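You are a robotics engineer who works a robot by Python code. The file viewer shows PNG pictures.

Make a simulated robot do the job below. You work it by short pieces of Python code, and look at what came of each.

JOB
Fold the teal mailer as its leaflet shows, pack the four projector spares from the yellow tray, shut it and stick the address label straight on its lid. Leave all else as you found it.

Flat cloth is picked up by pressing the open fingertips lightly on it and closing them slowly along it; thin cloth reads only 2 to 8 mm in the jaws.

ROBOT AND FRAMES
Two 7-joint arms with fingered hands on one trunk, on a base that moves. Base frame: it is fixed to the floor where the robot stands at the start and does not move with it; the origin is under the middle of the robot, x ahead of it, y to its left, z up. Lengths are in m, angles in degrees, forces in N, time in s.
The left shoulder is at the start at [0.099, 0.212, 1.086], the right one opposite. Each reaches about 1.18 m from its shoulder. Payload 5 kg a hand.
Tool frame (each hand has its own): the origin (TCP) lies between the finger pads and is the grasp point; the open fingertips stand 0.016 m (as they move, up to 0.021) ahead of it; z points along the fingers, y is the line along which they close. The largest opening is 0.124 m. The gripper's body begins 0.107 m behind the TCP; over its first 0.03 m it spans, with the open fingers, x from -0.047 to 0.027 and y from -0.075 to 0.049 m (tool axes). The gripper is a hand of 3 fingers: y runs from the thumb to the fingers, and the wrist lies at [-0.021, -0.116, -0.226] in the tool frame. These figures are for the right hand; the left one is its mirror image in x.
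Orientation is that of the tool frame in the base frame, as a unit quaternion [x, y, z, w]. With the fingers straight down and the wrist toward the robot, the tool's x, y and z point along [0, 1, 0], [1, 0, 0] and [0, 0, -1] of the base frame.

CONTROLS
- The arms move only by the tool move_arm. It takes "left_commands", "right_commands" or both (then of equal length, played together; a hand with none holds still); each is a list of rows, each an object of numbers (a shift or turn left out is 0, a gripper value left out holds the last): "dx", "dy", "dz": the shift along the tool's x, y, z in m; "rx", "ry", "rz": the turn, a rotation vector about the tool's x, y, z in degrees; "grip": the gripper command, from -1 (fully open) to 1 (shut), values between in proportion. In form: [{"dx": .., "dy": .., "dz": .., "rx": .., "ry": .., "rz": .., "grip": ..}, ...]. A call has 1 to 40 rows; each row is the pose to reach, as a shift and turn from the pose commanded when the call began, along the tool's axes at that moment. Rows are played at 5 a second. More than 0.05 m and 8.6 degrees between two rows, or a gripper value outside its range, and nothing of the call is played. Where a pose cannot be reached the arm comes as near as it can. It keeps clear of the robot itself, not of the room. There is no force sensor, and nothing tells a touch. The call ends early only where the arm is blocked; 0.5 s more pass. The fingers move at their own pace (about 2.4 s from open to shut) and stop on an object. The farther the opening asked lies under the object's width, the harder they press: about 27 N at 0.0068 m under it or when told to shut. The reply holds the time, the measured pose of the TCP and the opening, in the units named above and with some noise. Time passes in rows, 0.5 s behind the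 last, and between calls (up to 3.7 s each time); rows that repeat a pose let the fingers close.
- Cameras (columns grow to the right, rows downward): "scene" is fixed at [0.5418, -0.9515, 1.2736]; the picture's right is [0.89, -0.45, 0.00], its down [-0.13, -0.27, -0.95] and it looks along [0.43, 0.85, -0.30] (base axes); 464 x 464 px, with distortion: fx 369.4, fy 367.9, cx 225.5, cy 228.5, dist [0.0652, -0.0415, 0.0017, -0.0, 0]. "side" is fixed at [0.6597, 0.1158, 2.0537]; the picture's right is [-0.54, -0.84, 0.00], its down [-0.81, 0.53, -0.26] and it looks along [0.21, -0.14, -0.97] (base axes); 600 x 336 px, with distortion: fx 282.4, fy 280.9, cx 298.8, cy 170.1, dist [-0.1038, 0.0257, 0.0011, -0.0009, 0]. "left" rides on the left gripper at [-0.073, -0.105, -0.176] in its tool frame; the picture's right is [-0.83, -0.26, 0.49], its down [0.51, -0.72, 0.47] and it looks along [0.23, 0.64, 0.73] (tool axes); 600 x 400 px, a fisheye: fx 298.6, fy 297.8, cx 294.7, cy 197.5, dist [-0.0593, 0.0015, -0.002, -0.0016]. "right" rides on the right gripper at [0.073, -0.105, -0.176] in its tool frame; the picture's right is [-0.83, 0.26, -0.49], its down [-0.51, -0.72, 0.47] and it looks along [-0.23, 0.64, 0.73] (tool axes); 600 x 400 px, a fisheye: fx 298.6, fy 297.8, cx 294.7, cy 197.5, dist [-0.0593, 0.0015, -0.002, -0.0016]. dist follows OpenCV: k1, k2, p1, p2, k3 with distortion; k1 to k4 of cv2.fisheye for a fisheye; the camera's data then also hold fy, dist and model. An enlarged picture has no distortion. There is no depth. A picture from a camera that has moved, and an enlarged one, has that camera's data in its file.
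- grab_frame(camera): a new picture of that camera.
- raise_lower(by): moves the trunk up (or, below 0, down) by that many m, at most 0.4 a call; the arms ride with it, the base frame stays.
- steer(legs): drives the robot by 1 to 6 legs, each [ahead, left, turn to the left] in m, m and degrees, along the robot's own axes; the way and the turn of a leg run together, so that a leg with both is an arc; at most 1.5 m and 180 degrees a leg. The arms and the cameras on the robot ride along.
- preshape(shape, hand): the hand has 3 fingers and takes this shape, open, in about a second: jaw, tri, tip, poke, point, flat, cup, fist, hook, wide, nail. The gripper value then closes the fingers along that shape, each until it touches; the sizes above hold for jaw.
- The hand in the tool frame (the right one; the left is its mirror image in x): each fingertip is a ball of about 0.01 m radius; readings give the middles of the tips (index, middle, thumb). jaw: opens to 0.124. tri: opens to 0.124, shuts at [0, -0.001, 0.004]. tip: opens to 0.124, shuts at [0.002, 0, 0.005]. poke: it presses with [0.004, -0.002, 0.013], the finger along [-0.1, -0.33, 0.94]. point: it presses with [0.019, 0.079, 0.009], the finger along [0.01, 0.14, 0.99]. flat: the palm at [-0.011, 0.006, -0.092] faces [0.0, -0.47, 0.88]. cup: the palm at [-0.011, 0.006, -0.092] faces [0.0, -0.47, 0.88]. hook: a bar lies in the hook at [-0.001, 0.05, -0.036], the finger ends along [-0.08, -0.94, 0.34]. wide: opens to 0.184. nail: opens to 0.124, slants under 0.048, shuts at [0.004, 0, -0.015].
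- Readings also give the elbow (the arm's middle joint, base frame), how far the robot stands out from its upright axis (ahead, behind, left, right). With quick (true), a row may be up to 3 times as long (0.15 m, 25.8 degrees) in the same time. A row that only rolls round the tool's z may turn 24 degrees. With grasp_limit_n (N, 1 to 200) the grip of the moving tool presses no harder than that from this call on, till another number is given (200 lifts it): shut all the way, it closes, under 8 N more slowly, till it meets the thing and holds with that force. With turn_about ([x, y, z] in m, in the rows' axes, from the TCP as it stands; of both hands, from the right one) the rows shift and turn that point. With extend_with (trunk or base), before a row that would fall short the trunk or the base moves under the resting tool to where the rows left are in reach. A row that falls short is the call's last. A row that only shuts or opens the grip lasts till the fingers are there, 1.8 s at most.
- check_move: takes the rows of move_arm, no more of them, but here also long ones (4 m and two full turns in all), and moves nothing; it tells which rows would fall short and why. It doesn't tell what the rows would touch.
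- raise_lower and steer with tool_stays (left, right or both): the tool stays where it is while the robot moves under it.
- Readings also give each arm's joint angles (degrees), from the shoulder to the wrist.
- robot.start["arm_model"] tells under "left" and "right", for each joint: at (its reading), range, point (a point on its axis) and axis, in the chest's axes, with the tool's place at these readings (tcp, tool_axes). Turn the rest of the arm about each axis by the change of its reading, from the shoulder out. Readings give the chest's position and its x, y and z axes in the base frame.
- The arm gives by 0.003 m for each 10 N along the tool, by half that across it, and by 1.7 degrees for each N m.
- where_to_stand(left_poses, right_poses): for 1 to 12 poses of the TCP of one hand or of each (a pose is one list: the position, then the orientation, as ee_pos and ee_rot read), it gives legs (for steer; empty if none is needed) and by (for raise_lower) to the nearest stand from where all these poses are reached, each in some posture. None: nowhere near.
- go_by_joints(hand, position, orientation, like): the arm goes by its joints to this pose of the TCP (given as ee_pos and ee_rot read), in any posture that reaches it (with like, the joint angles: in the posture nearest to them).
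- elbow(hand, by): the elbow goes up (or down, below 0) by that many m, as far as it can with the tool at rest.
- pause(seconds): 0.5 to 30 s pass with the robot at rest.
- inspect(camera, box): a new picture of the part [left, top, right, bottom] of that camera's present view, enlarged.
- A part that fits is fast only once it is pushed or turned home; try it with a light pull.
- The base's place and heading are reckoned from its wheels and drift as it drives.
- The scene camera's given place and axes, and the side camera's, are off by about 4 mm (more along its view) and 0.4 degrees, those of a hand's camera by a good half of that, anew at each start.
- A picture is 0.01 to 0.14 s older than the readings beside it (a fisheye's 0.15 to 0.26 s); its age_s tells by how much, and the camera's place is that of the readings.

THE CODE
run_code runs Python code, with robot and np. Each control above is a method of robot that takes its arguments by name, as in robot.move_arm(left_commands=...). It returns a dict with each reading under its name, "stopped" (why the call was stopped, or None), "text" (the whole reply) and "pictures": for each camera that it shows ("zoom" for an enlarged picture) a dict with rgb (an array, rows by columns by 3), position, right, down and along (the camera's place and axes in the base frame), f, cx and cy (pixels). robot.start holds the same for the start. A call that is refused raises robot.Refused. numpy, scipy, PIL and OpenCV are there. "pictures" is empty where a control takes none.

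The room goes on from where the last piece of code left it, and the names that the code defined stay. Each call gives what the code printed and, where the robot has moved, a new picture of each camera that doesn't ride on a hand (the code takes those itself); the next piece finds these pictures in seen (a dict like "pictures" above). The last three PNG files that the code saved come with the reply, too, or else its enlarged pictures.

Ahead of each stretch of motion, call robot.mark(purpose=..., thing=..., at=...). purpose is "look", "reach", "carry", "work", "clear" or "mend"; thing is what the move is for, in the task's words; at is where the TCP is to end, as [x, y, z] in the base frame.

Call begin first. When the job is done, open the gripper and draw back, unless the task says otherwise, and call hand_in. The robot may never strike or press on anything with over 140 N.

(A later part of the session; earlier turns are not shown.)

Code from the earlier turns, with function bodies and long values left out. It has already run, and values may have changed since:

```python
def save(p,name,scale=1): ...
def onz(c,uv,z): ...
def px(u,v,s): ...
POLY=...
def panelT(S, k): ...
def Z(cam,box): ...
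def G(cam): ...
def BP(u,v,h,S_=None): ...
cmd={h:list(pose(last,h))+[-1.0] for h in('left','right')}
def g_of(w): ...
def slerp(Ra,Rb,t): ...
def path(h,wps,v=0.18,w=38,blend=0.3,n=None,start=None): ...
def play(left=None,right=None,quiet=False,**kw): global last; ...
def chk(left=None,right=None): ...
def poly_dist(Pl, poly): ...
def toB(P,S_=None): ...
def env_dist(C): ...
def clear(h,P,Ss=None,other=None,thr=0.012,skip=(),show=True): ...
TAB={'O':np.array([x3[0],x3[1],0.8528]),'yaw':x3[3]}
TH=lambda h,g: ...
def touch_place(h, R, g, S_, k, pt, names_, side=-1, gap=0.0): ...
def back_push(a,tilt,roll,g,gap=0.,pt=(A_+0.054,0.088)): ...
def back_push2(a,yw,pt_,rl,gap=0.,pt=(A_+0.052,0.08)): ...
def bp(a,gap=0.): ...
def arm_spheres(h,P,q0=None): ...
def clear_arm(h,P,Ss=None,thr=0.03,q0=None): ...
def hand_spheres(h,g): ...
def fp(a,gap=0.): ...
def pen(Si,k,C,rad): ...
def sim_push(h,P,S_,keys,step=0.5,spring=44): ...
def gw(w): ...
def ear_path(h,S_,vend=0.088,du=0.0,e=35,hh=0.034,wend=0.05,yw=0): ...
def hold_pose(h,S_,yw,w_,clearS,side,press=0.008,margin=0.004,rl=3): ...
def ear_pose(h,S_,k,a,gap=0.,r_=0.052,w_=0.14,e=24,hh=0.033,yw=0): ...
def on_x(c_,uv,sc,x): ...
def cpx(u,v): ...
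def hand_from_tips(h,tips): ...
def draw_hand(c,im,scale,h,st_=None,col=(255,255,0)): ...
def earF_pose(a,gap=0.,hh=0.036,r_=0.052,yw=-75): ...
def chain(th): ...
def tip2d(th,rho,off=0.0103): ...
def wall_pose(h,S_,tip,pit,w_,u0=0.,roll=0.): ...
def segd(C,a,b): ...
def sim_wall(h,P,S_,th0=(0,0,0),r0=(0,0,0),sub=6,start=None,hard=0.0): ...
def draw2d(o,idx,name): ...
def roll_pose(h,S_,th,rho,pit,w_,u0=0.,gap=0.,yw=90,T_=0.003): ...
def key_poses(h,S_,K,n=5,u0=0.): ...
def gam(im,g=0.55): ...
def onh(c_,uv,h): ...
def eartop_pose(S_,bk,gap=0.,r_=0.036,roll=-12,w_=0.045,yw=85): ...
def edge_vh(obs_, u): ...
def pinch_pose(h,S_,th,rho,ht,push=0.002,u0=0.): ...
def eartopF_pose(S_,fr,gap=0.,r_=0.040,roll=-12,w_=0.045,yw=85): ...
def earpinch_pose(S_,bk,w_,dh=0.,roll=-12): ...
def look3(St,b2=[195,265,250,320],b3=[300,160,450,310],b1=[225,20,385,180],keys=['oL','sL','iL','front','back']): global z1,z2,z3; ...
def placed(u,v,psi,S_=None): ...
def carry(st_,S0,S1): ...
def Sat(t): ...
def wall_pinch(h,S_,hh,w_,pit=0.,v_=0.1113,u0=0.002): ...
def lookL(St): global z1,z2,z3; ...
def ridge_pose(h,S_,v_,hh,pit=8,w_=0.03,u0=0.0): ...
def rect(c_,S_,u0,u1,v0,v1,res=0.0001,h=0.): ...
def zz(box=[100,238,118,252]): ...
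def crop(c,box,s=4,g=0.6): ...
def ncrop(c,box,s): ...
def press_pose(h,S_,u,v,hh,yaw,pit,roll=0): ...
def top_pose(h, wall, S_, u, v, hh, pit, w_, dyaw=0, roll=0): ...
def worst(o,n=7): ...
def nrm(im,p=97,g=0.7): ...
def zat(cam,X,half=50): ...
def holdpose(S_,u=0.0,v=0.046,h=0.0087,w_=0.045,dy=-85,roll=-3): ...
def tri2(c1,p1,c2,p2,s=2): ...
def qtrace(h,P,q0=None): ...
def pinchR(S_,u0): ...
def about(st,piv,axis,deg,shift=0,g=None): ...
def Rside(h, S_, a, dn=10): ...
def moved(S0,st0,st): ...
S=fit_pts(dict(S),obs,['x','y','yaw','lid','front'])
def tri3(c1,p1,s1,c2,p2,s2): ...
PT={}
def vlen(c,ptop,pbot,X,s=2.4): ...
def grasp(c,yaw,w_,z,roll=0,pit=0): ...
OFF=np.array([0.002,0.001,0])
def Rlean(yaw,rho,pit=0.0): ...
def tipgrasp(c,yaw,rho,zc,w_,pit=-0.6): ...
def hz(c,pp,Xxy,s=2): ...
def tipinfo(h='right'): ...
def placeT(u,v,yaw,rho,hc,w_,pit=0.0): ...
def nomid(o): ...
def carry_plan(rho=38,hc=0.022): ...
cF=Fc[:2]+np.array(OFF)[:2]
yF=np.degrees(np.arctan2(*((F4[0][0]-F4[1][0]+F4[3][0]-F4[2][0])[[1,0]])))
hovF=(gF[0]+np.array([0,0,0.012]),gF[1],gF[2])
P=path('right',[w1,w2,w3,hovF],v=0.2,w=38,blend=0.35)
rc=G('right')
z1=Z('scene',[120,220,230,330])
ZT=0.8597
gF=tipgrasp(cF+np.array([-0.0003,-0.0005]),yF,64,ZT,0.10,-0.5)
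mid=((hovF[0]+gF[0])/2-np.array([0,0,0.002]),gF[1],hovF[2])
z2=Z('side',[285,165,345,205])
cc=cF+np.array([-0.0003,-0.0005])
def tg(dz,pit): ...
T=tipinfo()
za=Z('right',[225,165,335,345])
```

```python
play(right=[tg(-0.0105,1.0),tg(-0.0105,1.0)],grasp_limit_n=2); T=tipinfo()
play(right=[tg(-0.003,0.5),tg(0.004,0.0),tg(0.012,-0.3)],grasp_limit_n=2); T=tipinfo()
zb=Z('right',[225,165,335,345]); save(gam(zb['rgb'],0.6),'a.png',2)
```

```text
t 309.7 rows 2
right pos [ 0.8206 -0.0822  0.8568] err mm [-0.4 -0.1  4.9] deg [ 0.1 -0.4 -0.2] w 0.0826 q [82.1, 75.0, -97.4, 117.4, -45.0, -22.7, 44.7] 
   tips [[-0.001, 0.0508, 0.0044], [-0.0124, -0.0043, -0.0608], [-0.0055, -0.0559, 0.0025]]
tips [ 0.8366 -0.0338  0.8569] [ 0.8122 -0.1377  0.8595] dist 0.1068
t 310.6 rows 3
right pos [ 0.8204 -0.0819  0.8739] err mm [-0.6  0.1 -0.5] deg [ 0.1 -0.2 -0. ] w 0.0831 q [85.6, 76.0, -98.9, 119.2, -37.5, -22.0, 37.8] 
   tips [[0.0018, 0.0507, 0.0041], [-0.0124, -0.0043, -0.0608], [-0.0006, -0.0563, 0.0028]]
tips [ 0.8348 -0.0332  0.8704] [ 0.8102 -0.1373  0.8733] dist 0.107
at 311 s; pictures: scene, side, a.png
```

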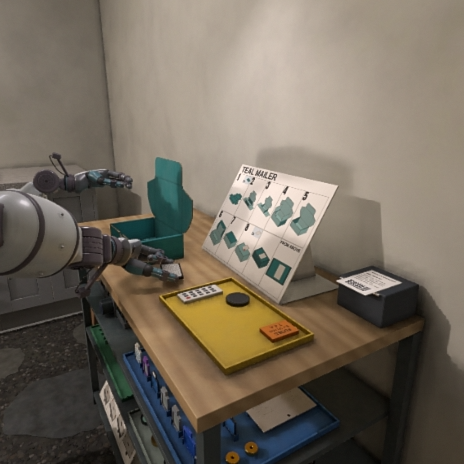

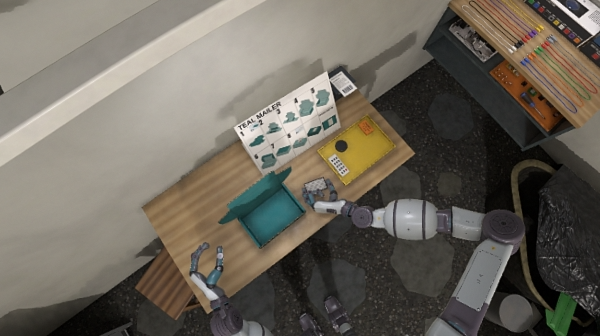

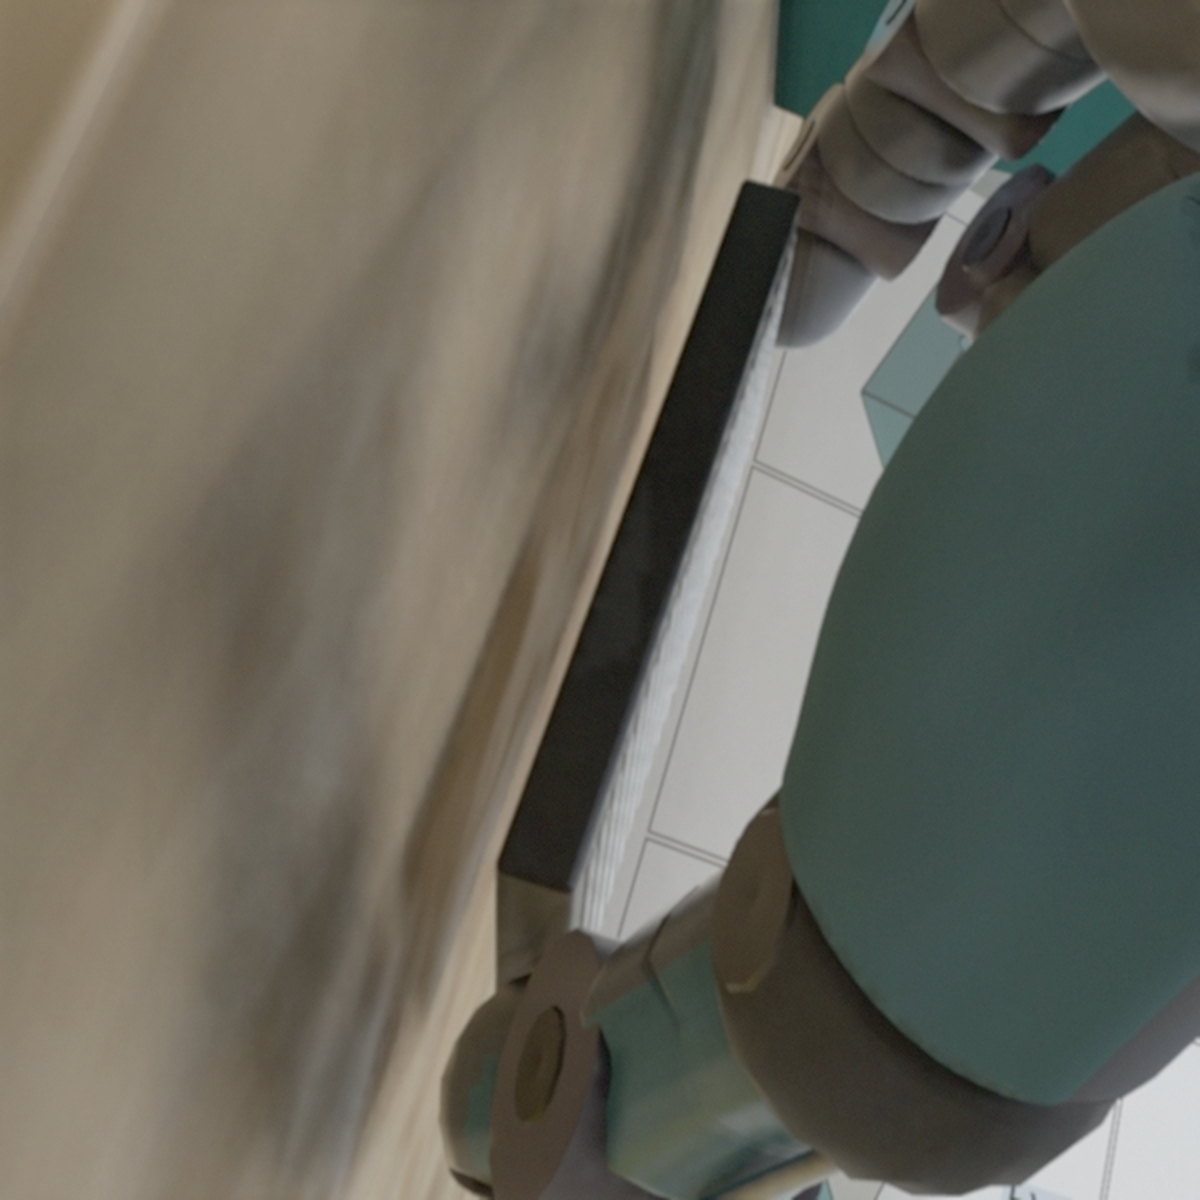

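```python
def item_pts(L,W,H=0.008):
    p,R,_=cmd['right']; yv=R[:,1].copy(); yv[2]=0; yv/=np.linalg.norm(yv); xv=np.cross(yv,[0,0,1.])
    c=p+R@np.array([0.001,0,0.004])
    cw=np.array([c+sx*xv*W/2+sy*yv*L/2+np.array([0,0,sz]) for sx in(-1,0,1) for sy in(-1,0,1) for sz in (-H,0)])
    return (cw-p)@R
def item_clear(P,ct):
    out={}
    for i,st in enumerate(P):
        C=(st[1]@ct.T).T+st[0]; d=env_dist(C)
        for k in POLY:
            R,t=panelT(S,k); d[k]=poly_dist((C-t)@R,POLY[k])
        for k,v in d.items():
            if v.min()<0.02 and (k not in out or v.min()<out[k][0]): out[k]=(round(v.min()*1000),i) if False else (v.min(),i)
    return ', '.join('%s %.0f@%d'%(k,v[0]*1000,v[1]) for k,v in out.items())
ct=item_pts(0.0892,0.0535)
def G1(st): return (st[0],st[1],1.0)
p0,R0,_=cmd['right']
w1=(p0+np.array([0.002,0.012,0.092]),R0,1.0)
w2=G1(placeT(0.025,-0.015,78,61,0.108,0.1))
w3=G1(placeT(0.03,-0.015,82,46,0.05,0.1))
w4=G1(placeT(0.03,-0.015,82,40,0.016,0.1))
P=path('right',[w1,w2,w3,w4],v=0.16,w=30,blend=0.35)
print(len(P),worst(clear('right',P,S,other=[cmd['left']],thr=0.03,show=False),14))
print(item_clear(P,ct))
Q,E=qtrace('right',P); print(np.round(Q[::3]),E.max(), np.round(np.abs(np.diff(Q,axis=0)).max(0)))
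```

```text
14 base/idxT 1@13, table/idxT 3@13, base/idx3 7@13, base/thT 7@13, table/idx3 9@13, table/thT 9@13, base/idx2 10@13, table/idx2 12@13, base/th3 15@13, base/midT 17@13, table/th3 17@13, sR/idxT 19@5, oR/idxT 19@5, table/midT 19@13
back 13@13, lid 16@9, table -0@13, base -0@13
[[  88.   77. -100.  120.  -33.  -22.   34.]
 [ 102.   77. -105.  127.  -11.  -24.   17.]
 [ 103.   68. -106.  128.   -6.  -31.   15.]
 [ 106.   58. -109.  125.    3.  -33.   14.]
 [ 115.   52. -121.  116.   22.  -20.   10.]] 7.778619535499842e-06 [5. 4. 5. 3. 8. 5. 6.]
at 311 s; pictures: none, as the robot has not moved
```

```python
w4=G1(placeT(0.03,-0.015,82,40,0.0125,0.1))
P=path('right',[w1,w2,w3,w4],v=0.16,w=30,blend=0.35)
robot.mark(purpose='carry',thing='air filter (projector spare)',at=[float(x) for x in w4[0]])
play(right=P)
T=tipinfo()
a=Z('side',[230,165,320,250]); save(a,'a.png',2)
rc=G('right'); save(gam(rc['rgb'],0.6),'c.png',2)
```

```text
t 314.0 rows 14
right pos [0.8439 0.1239 0.8693] err mm [ 0.7 -0.7  0.3] deg [-0.  -0.2  0. ] w 0.0808 q [113.5, 51.8, -120.9, 115.0, 22.4, -19.3, 10.0] 
   tips [[0.0, 0.0493, 0.0032], [-0.012, -0.004, -0.063], [-0.001, -0.0552, 0.0031]]
tips [0.8483 0.173  0.8669] [0.8441 0.0686 0.8676] dist 0.1045
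at 314 s; pictures: scene, side, a.png, c.png
```

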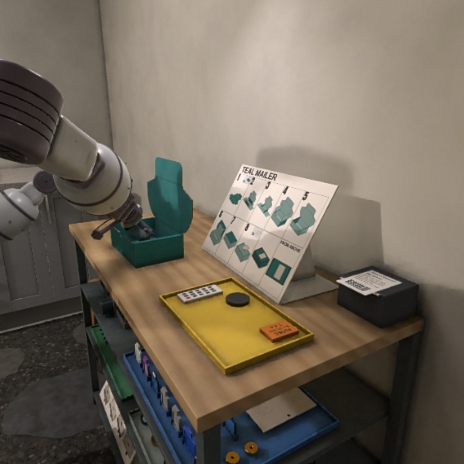

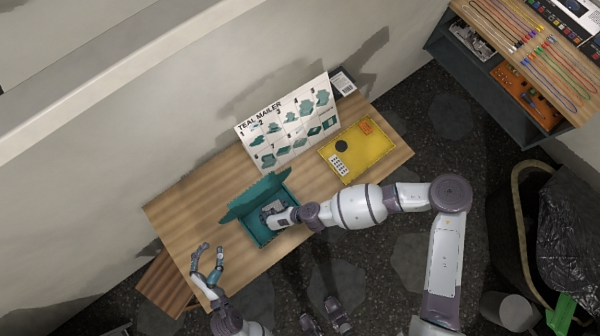

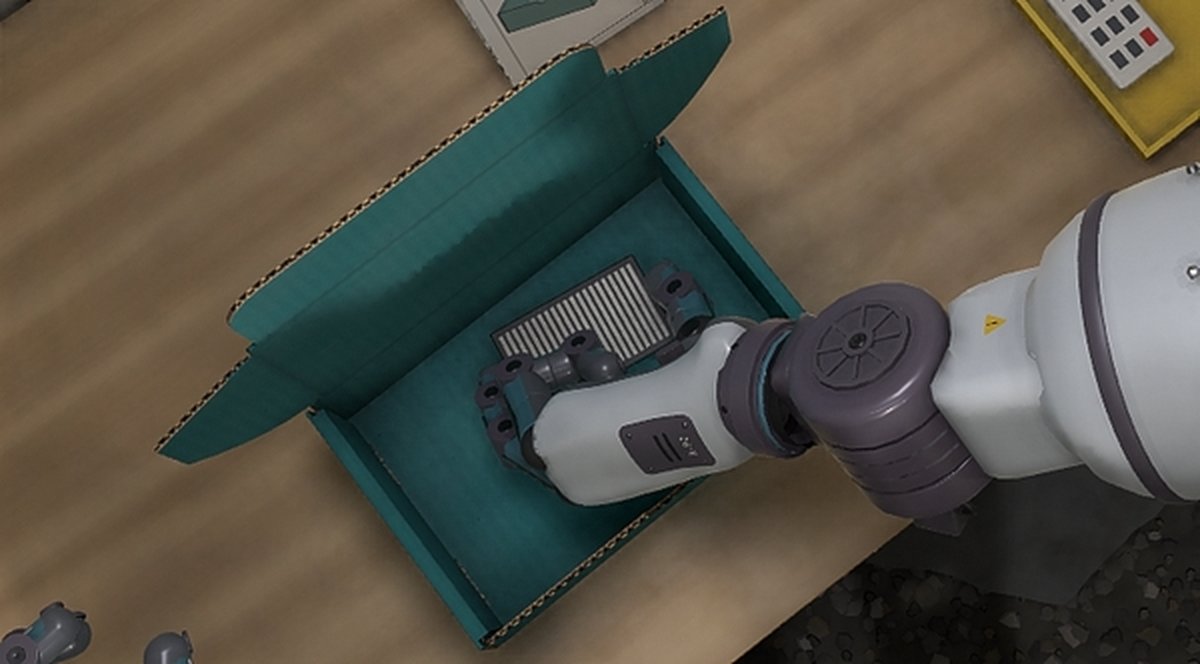

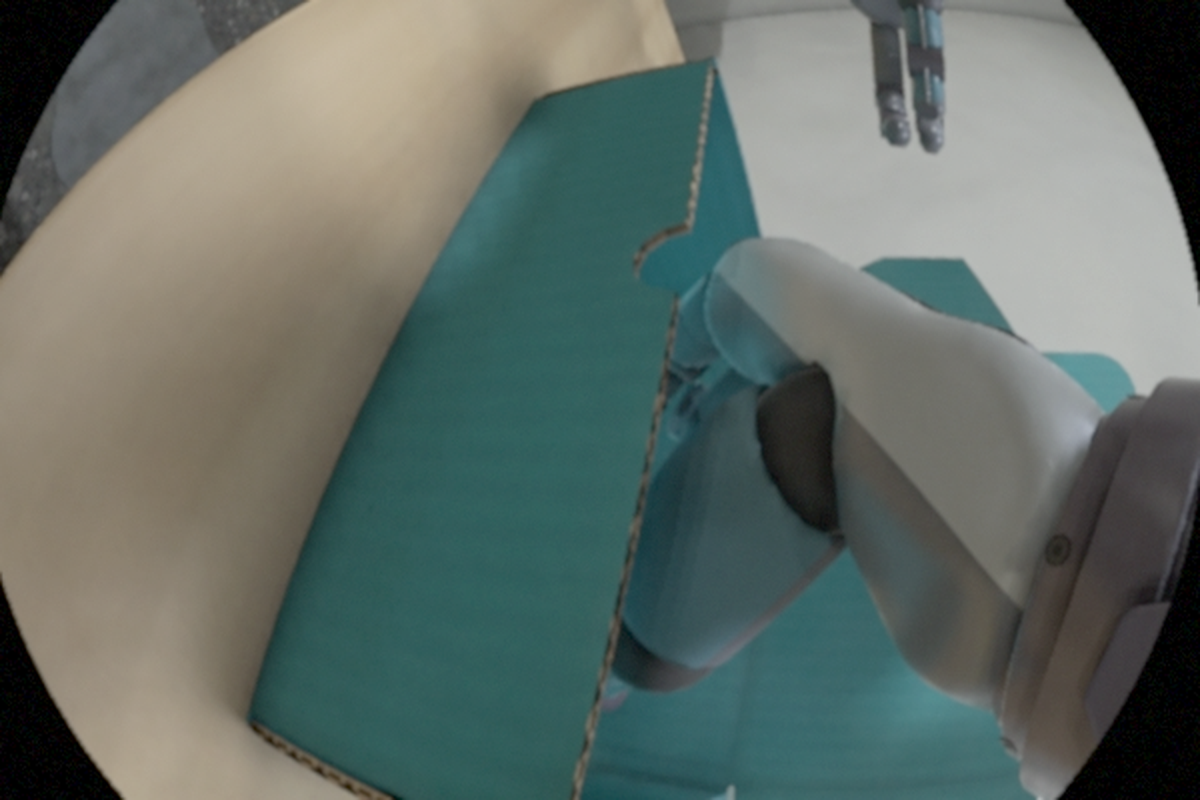

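```python
zs=Z('side',[315,140,365,190]); save(zs,'a.png',2)
zc=Z('scene',[155,270,255,320]); save(zc,'b.png',2)
print(zs['rgb'].shape,zc['rgb'].shape)
for k in ['re1','re2','re3','re4','cap','trFL','trBL','fu1','fu2','fu3','fu4']: print(k,np.round(toB(PT[k],TAB),4))
```

```text
(332, 600, 3) (464, 464, 3)
re1 [-0.038  -0.4938  0.012 ]
re2 [ 0.0643 -0.4924  0.0117]
re3 [ 0.0648 -0.5326  0.0109]
re4 [-0.0377 -0.5325  0.0116]
cap [ 0.0762 -0.5795  0.0116]
trFL [-0.077  -0.479   0.0124]
trBL [ 0.1223 -0.4778  0.0124]
fu1 [ 0.0469 -0.7058  0.0097]
fu2 [ 0.1102 -0.708   0.0108]
fu3 [ 0.1097 -0.7513  0.0106]
fu4 [ 0.0465 -0.7496  0.0109]
at 314 s; pictures: a.png, b.png
```

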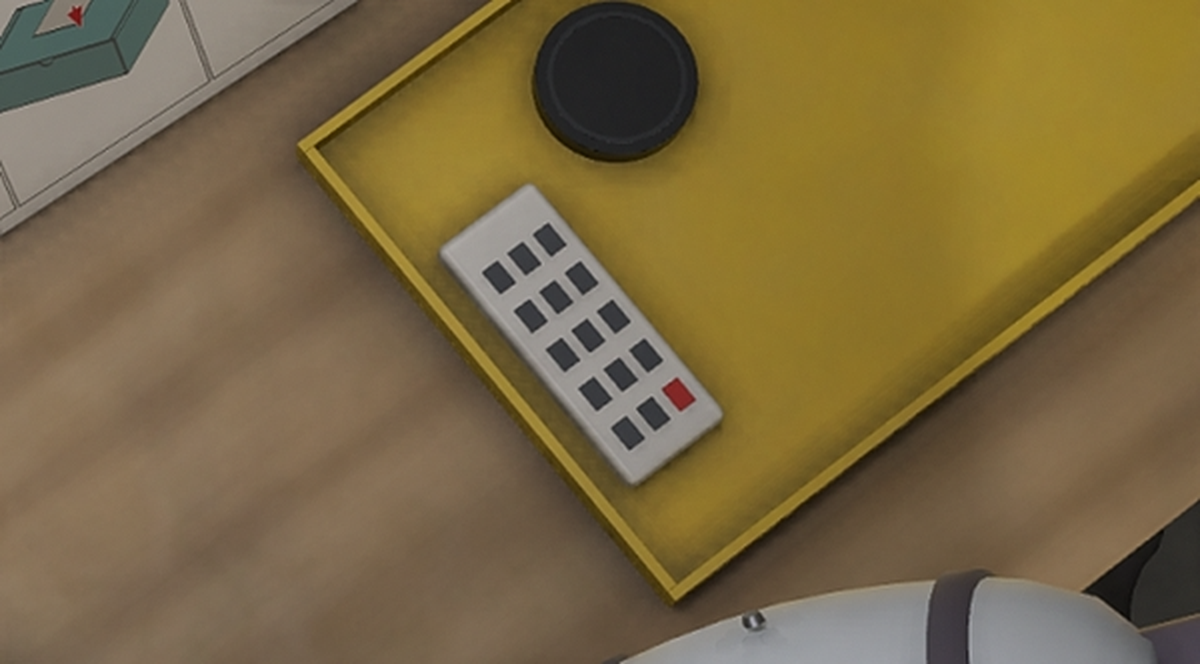

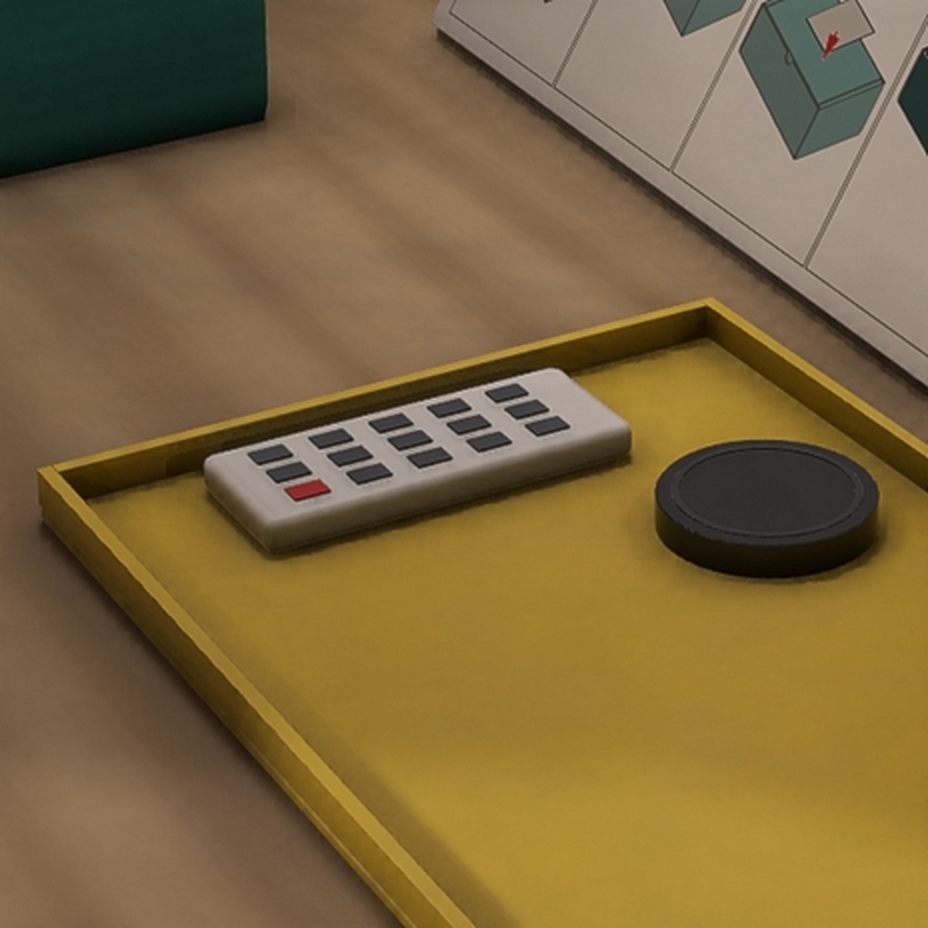

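```python
def TP(u,v,z): 
    p=BP(u,v,0,TAB); return np.array([p[0]+OFF[0],p[1]+OFF[1],z])
def idxpose(X,yaw,w_,rho=64,pit=0.0):
    R=Rlean(yaw,rho,pit); return (np.array(X)-R@np.array([0.0005,w_/2+0.0096,0.0047]),R,g_of(w_))
yR=TAB['yaw']+90
p0,R0,_=cmd['right']
rel=[(p0+np.array([0,0,-0.002]),R0,g_of(0.104))]
hovR=idxpose(TP(0.013,-0.4905,0.882),yR,0.052)
w1=placeT(0.022,-0.018,82,44,0.105,0.104)
w2=idxpose(TP(0.013,-0.42,0.955),yR,0.06,58)
w3=idxpose(TP(0.013,-0.4905,0.905),yR,0.052)
P=path('right',[w1,w2,w3,hovR],v=0.2,w=38,blend=0.35,start=rel[0])
print(len(P),worst(clear('right',P,S,other=[cmd['left']],thr=0.03,show=False),14))
Q,E=qtrace('right',P); print(np.round(Q[::3]),E.max(), np.round(np.abs(np.diff(Q,axis=0)).max(0)))
```

```text
14 tray/idxT -3@13, tray/idx3 -0@13, tray/idx2 1@13, tray/thT 4@13, tray/th3 9@13, tray/th2 12@13, table/idxT 15@13, base/idxT 15@0, tray/idx1 15@13, back/midT 16@0, iR/th2 16@0, table/idx3 18@13, iR/thT 18@1, iR/th3 18@1
[[ 116.   52. -122.  116.   24.  -20.   10.]
 [ 127.   61. -127.  122.   26.  -16.    3.]
 [ 138.   70. -142.  118.   25.   -0.   -6.]
 [ 135.   81. -138.  109.   -7.   16.   14.]
 [ 116.   82. -127.   97.   19.   27.  -20.]] 5.182107015342933e-05 [ 7.  4.  6.  5. 16.  6. 14.]
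at 314 s; pictures: none, as the robot has not moved
```

```python
chk(right=rel+P)
robot.mark(purpose='clear',thing='air filter in the mailer',at=[float(x) for x in w1[0]])
play(right=[rel[0],rel[0]],grasp_limit_n=12); tipinfo()
robot.mark(purpose='reach',thing='remote (projector spare)',at=[float(x) for x in hovR[0]])
play(right=P); T=tipinfo()
print('idx TAB',toB(T[0]-np.r_[OFF[:2],0],TAB))
a=Z('side',[230,165,320,250]); save(a,'a.png',2)
zs=Z('side',[315,140,365,190]); save(zs,'b.png',2)
za=Z('right',[225,165,335,345]); save(gam(za['rgb'],0.6),'c.png',2)
```

```text
every row is in reach
right fingertips at the last pose, as now bent (base frame): [[0.843, -0.188, 0.883], [0.792, -0.245, 0.922], [0.849, -0.292, 0.884]]
t 314.9 rows 2
right pos [0.8429 0.1247 0.8661] err mm [-0.3  0.1 -0.9] deg [ 0.2 -0.1 -0.1] w 0.0846 q [113.0, 52.0, -120.5, 114.9, 22.1, -19.2, 10.1] 
   tips [[0.0002, 0.051, 0.0053], [-0.012, -0.004, -0.063], [-0.001, -0.0576, 0.0026]]
tips [0.8487 0.1755 0.8621] [0.8425 0.0671 0.8646] dist 0.1086
t 318.3 rows 14
right pos [ 0.8446 -0.2385  0.8841] err mm [ 2.4 -0.8 -0.4] deg [ 0.  -0.3  0. ] w 0.0515 q [110.9, 80.8, -124.0, 96.2, 21.8, 28.0, -23.2] 
   tips [[0.001, 0.0346, 0.0047], [-0.0131, -0.0051, -0.0562], [0.0, -0.037, 0.004]]
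tips [ 0.8462 -0.2037  0.8812] [ 0.8506 -0.2752  0.8824] dist 0.0716
idx TAB [ 0.0151 -0.4925  0.0284]
at 318 s; pictures: scene, side, a.png, b.png, c.png
```

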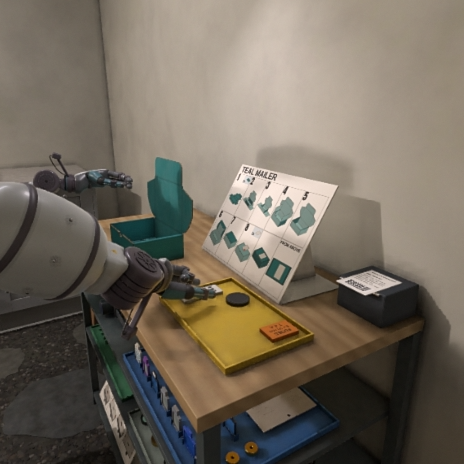

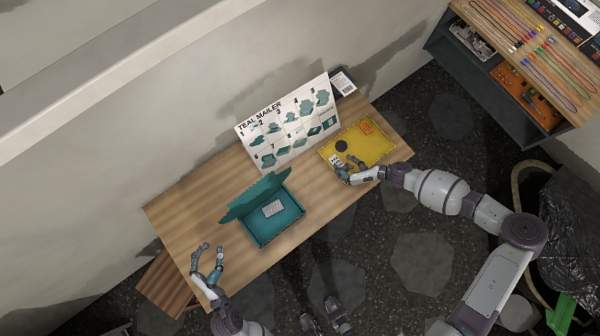

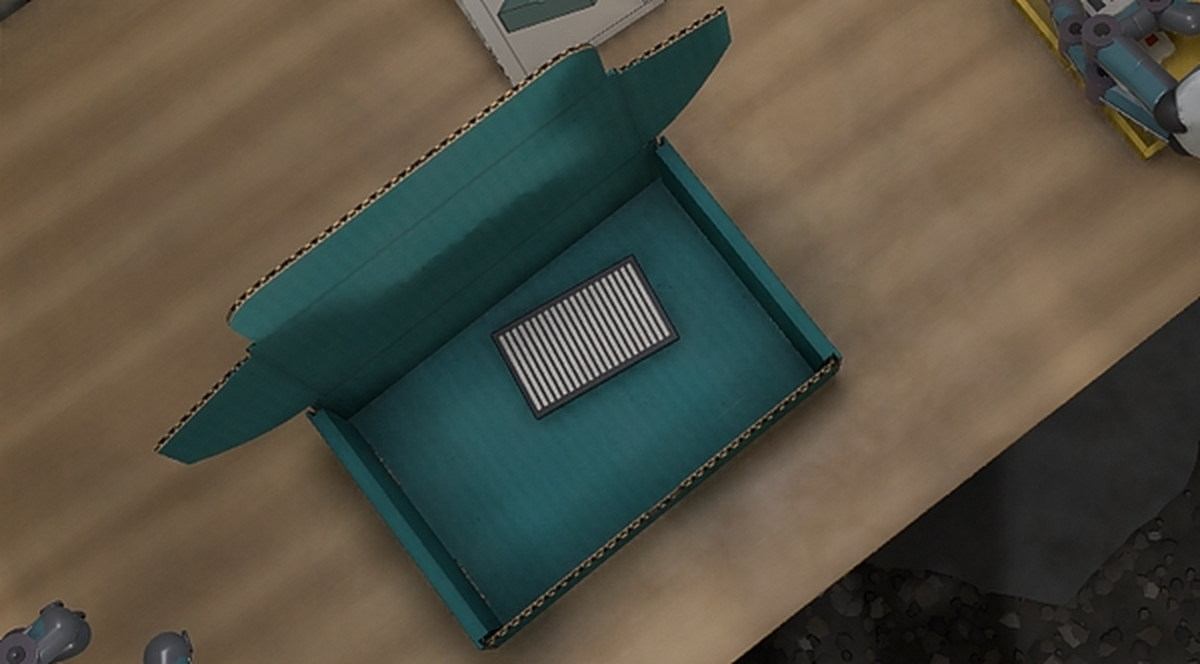

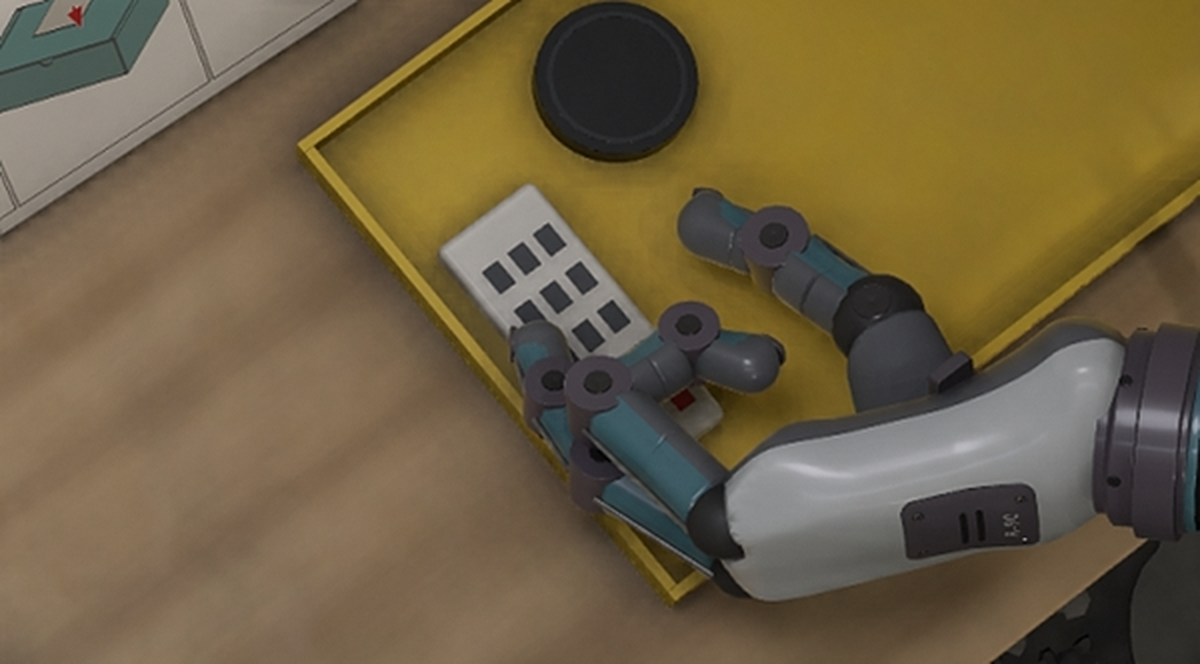

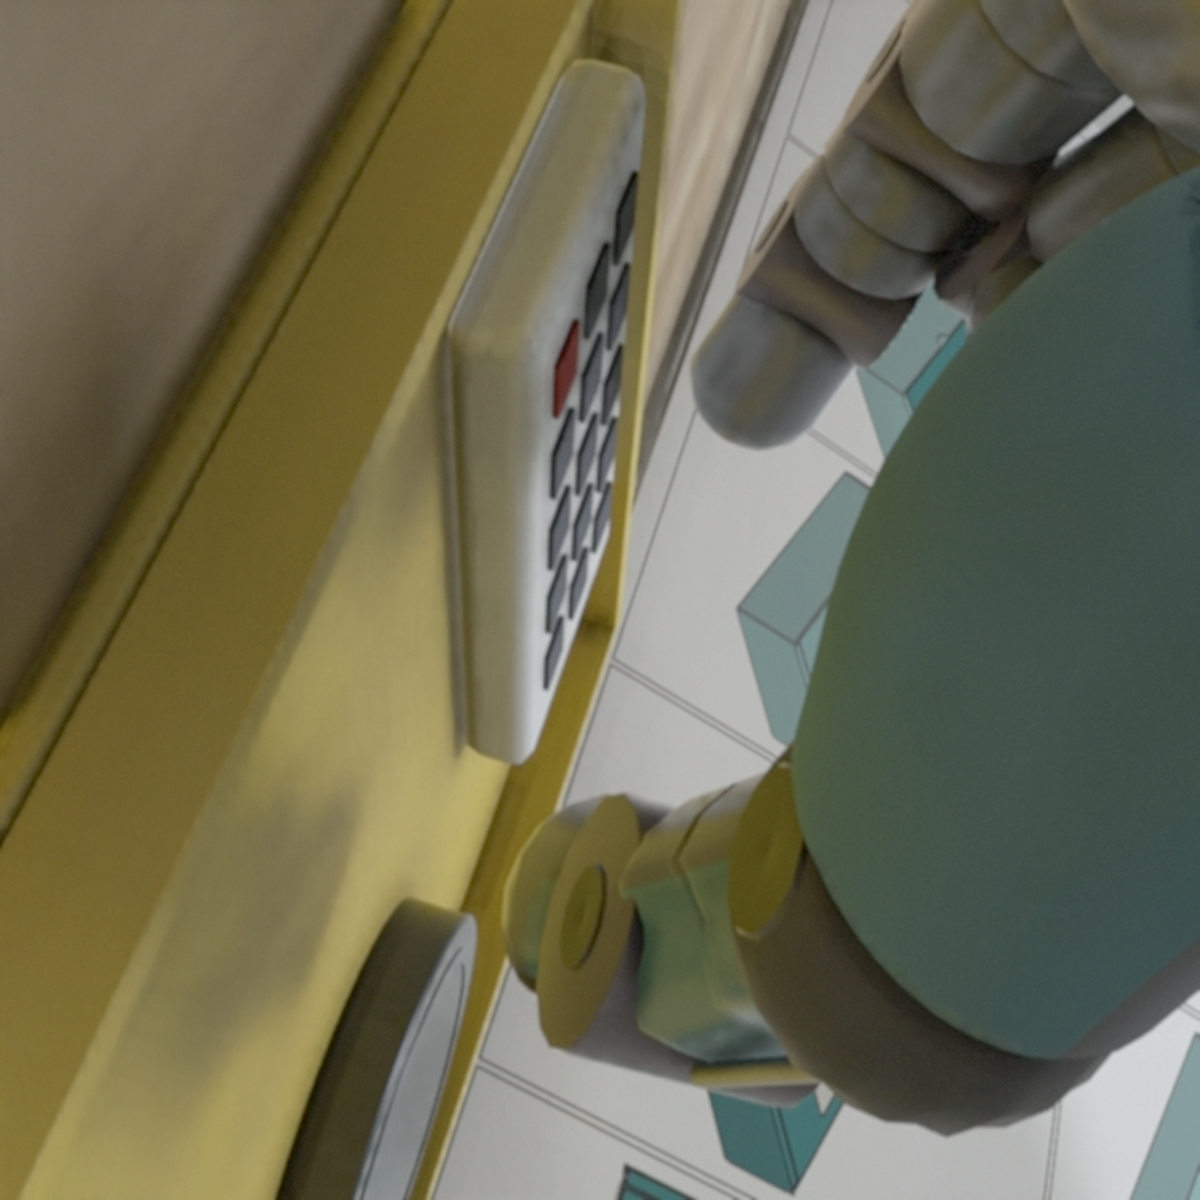

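```python
robot.mark(purpose='work',thing='remote (slide it clear of the tray rim)',at=[float(x) for x in idxpose(TP(-0.003,-0.5145,0.8716),yR,0.052)[0]])
a0=np.array([0.011,-0.4885]); dd=np.array([-0.014,-0.026])
P=[idxpose(TP(*a0,0.876),yR,0.052),idxpose(TP(*a0,0.8716),yR,0.052)]+[idxpose(TP(*(a0+dd*s),0.8715),yR,0.052) for s in (0.12,0.38,0.66,0.9,1.0)]
play(right=P); T=tipinfo()
print('idx TAB',toB(T[0]-np.r_[OFF[:2],0],TAB))
zs=Z('side',[315,140,365,190]); save(zs,'b.png',2)
za=Z('right',[225,165,335,345]); save(gam(za['rgb'],0.6),'c.png',2)
```

```text
t 320.0 rows 7
right pos [ 0.8274 -0.2617  0.8747] err mm [-0.3  0.9  0.7] deg [ 0.  -0.3  0. ] w 0.0515 q [108.8, 82.9, -122.2, 95.2, 19.2, 30.6, -21.9] 
   tips [[-0.0001, 0.0364, 0.0049], [-0.0137, -0.0033, -0.0559], [0.0, -0.037, 0.004]]
tips [ 0.8295 -0.2251  0.8727] [ 0.8334 -0.2984  0.873 ] dist 0.0734
idx TAB [-0.0028 -0.5128  0.0199]
at 320 s; pictures: scene, side, b.png, c.png
```

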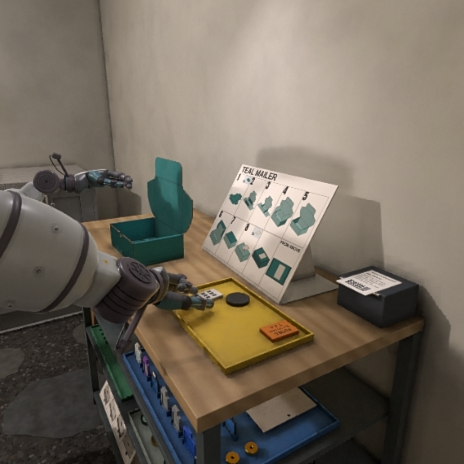

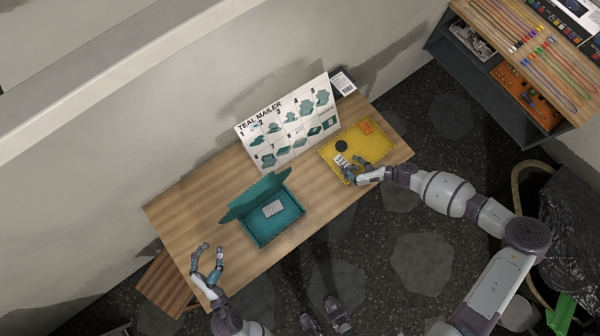

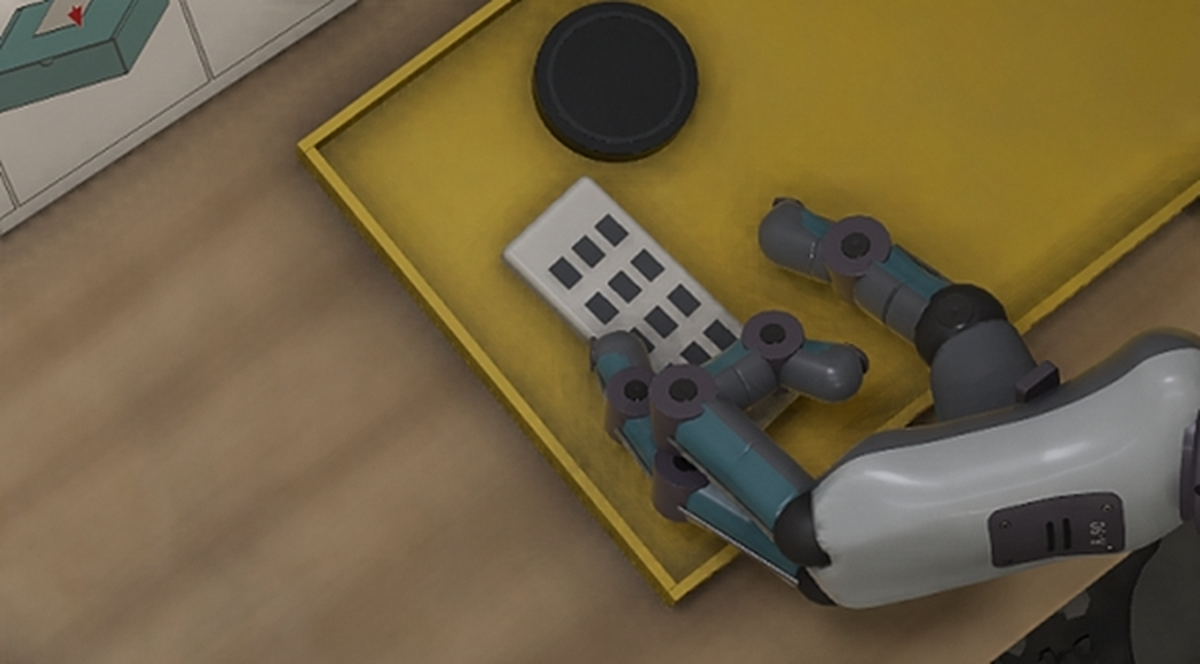

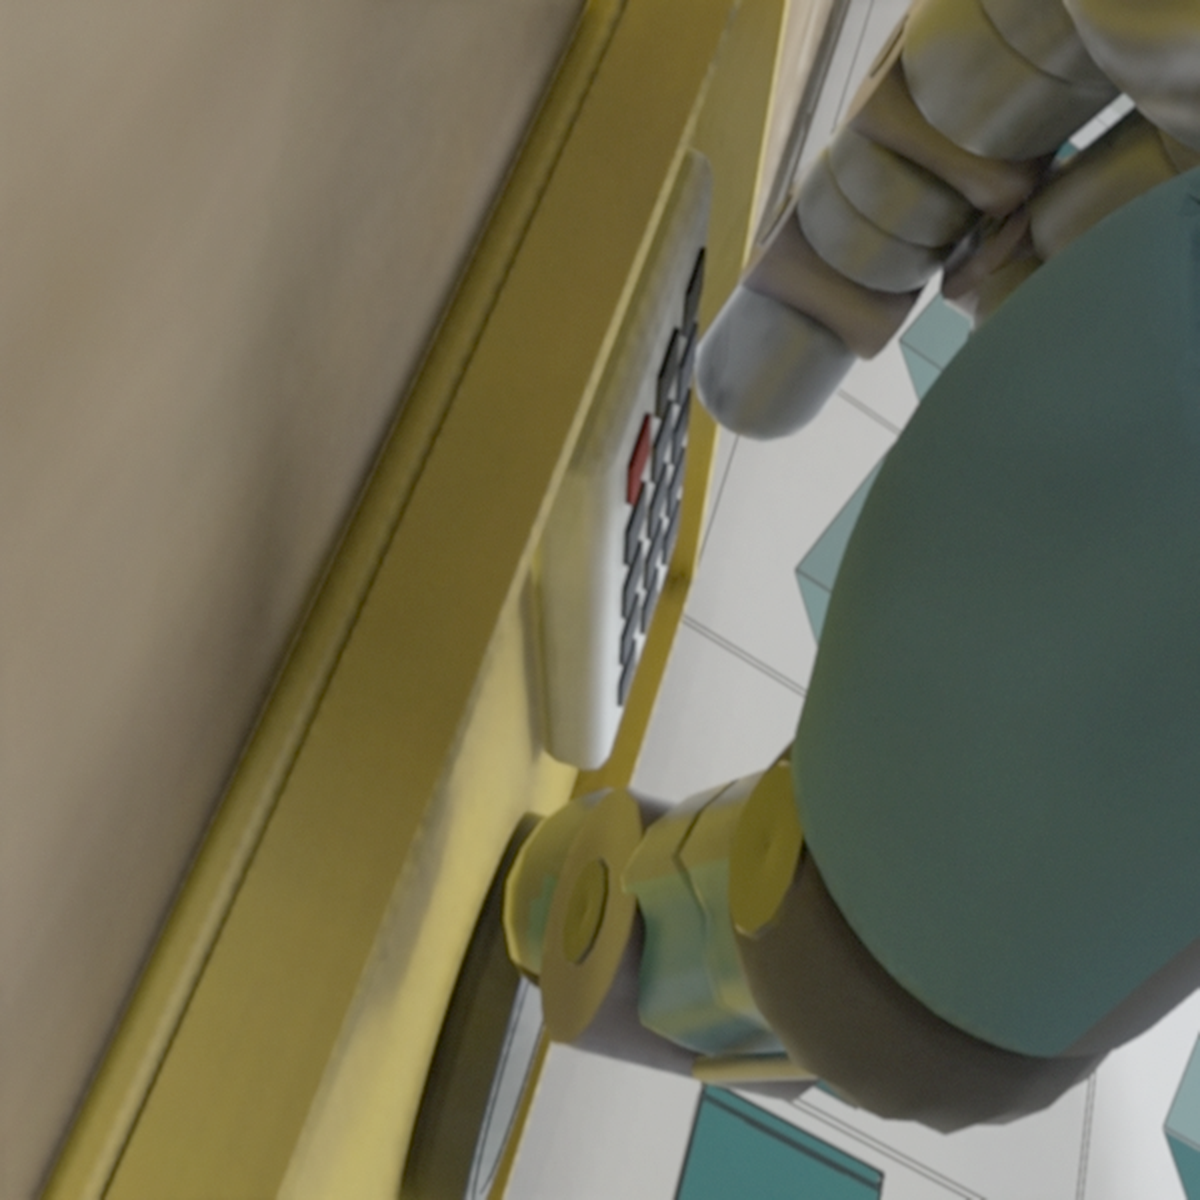

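```python
def sp(c,uv,z,s=2): return onz(c,px(*uv,s),z)
old=[sp(zs,q,0.8635) for q in [(438,253),(529,182),(725,415),(635,487)]]
print('old',np.round([toB(q,TAB) for q in old],4), np.linalg.norm(old[1]-old[2]),np.linalg.norm(old[0]-old[1]))
A,B,C_=[sp(zs,q,0.8635) for q in [(501,254),(585,175),(737,333)]]
d=(C_-B)/np.linalg.norm(C_-B); L_=np.linalg.norm(old[1]-old[2])
cR=(A+B)/2+d*L_/2; yawR=np.degrees(np.arctan2(-d[1],-d[0])); print(toB(cR,TAB),yawR,np.degrees(np.arctan2(*(A-B)[[1,0]]))-90)
print(toB(A,TAB),toB(B,TAB),toB(A+d*L_,TAB))
```

```text
old [[ 0.0638 -0.4919  0.0107]
 [ 0.0649 -0.5323  0.0107]
 [-0.0379 -0.533   0.0107]
 [-0.0389 -0.4933  0.0107]] 0.10285985078797087 0.04035184312012137
[ 0.0018 -0.5326  0.0107] 7.802906882510507 10.208006995912939
[ 0.0508 -0.5086  0.0107] [ 0.0554 -0.549   0.0107] [-0.0518 -0.5162  0.0107]
at 320 s; pictures: none, as the robot has not moved
```

```python
ZT=0.8641; yG=98.3
cc=TP(0.0018,-0.5336,0)[:2]
def tg(dz,pit,g=1.0): 
    a=tipgrasp(cc,yG,64,ZT+dz,0.1,pit); return (a[0],a[1],g)
gw_=g_of(0.048)
p0,R0,g0=cmd['right']
robot.mark(purpose='reach',thing='remote (projector spare)',at=[float(x) for x in tg(0,-0.5)[0]])
a=tg(0.0125,-0.3,gw_)
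P=[(p0+np.array([0,0.002,0.004]),slerp(R0,a[1],0.3),gw_),a,tg(0.006,-0.5,gw_),tg(0,-0.5,gw_)]
play(right=P); T=tipinfo()
print(toB(T[0]-np.r_[OFF[:2],0],TAB),toB(T[2]-np.r_[OFF[:2],0],TAB))
play(right=[tg(0,-0.5)],grasp_limit_n=2.5); T=tipinfo()
zs=Z('side',[315,140,365,190]); save(zs,'b.png',2)
za=Z('right',[225,165,335,345]); save(gam(za['rgb'],0.6),'c.png',2)
```

```text
t 321.3 rows 4
right pos [ 0.8327 -0.2467  0.8666] err mm [ 0.4 -0.7 -0.2] deg [ 0.2 -0.  -0.1] w 0.0467 q [108.1, 80.6, -122.2, 93.0, 16.1, 34.1, -20.5] 
   tips [[-0.0003, 0.0329, 0.005], [-0.0128, -0.005, -0.0565], [0.0007, -0.0356, 0.0032]]
tips [ 0.8326 -0.2135  0.8645] [ 0.8403 -0.2816  0.8647] dist 0.0685
[ 0.0009 -0.5014  0.0117] [ 0.0044 -0.5698  0.0119]
t 322.4 rows 1
right pos [ 0.8326 -0.2469  0.8666] err mm [ 0.3 -0.9 -0.2] deg [ 0.3 -0.1 -0.2] w 0.0366 q [108.1, 80.6, -122.2, 93.0, 16.1, 34.1, -20.5] 
   tips [[0.0016, 0.0277, 0.0047], [-0.012, -0.0047, -0.0607], [0.0005, -0.0309, 0.0031]]
tips [ 0.8322 -0.219   0.863 ] [ 0.8395 -0.2771  0.8649] dist 0.0586
at 322 s; pictures: scene, side, b.png, c.png
```

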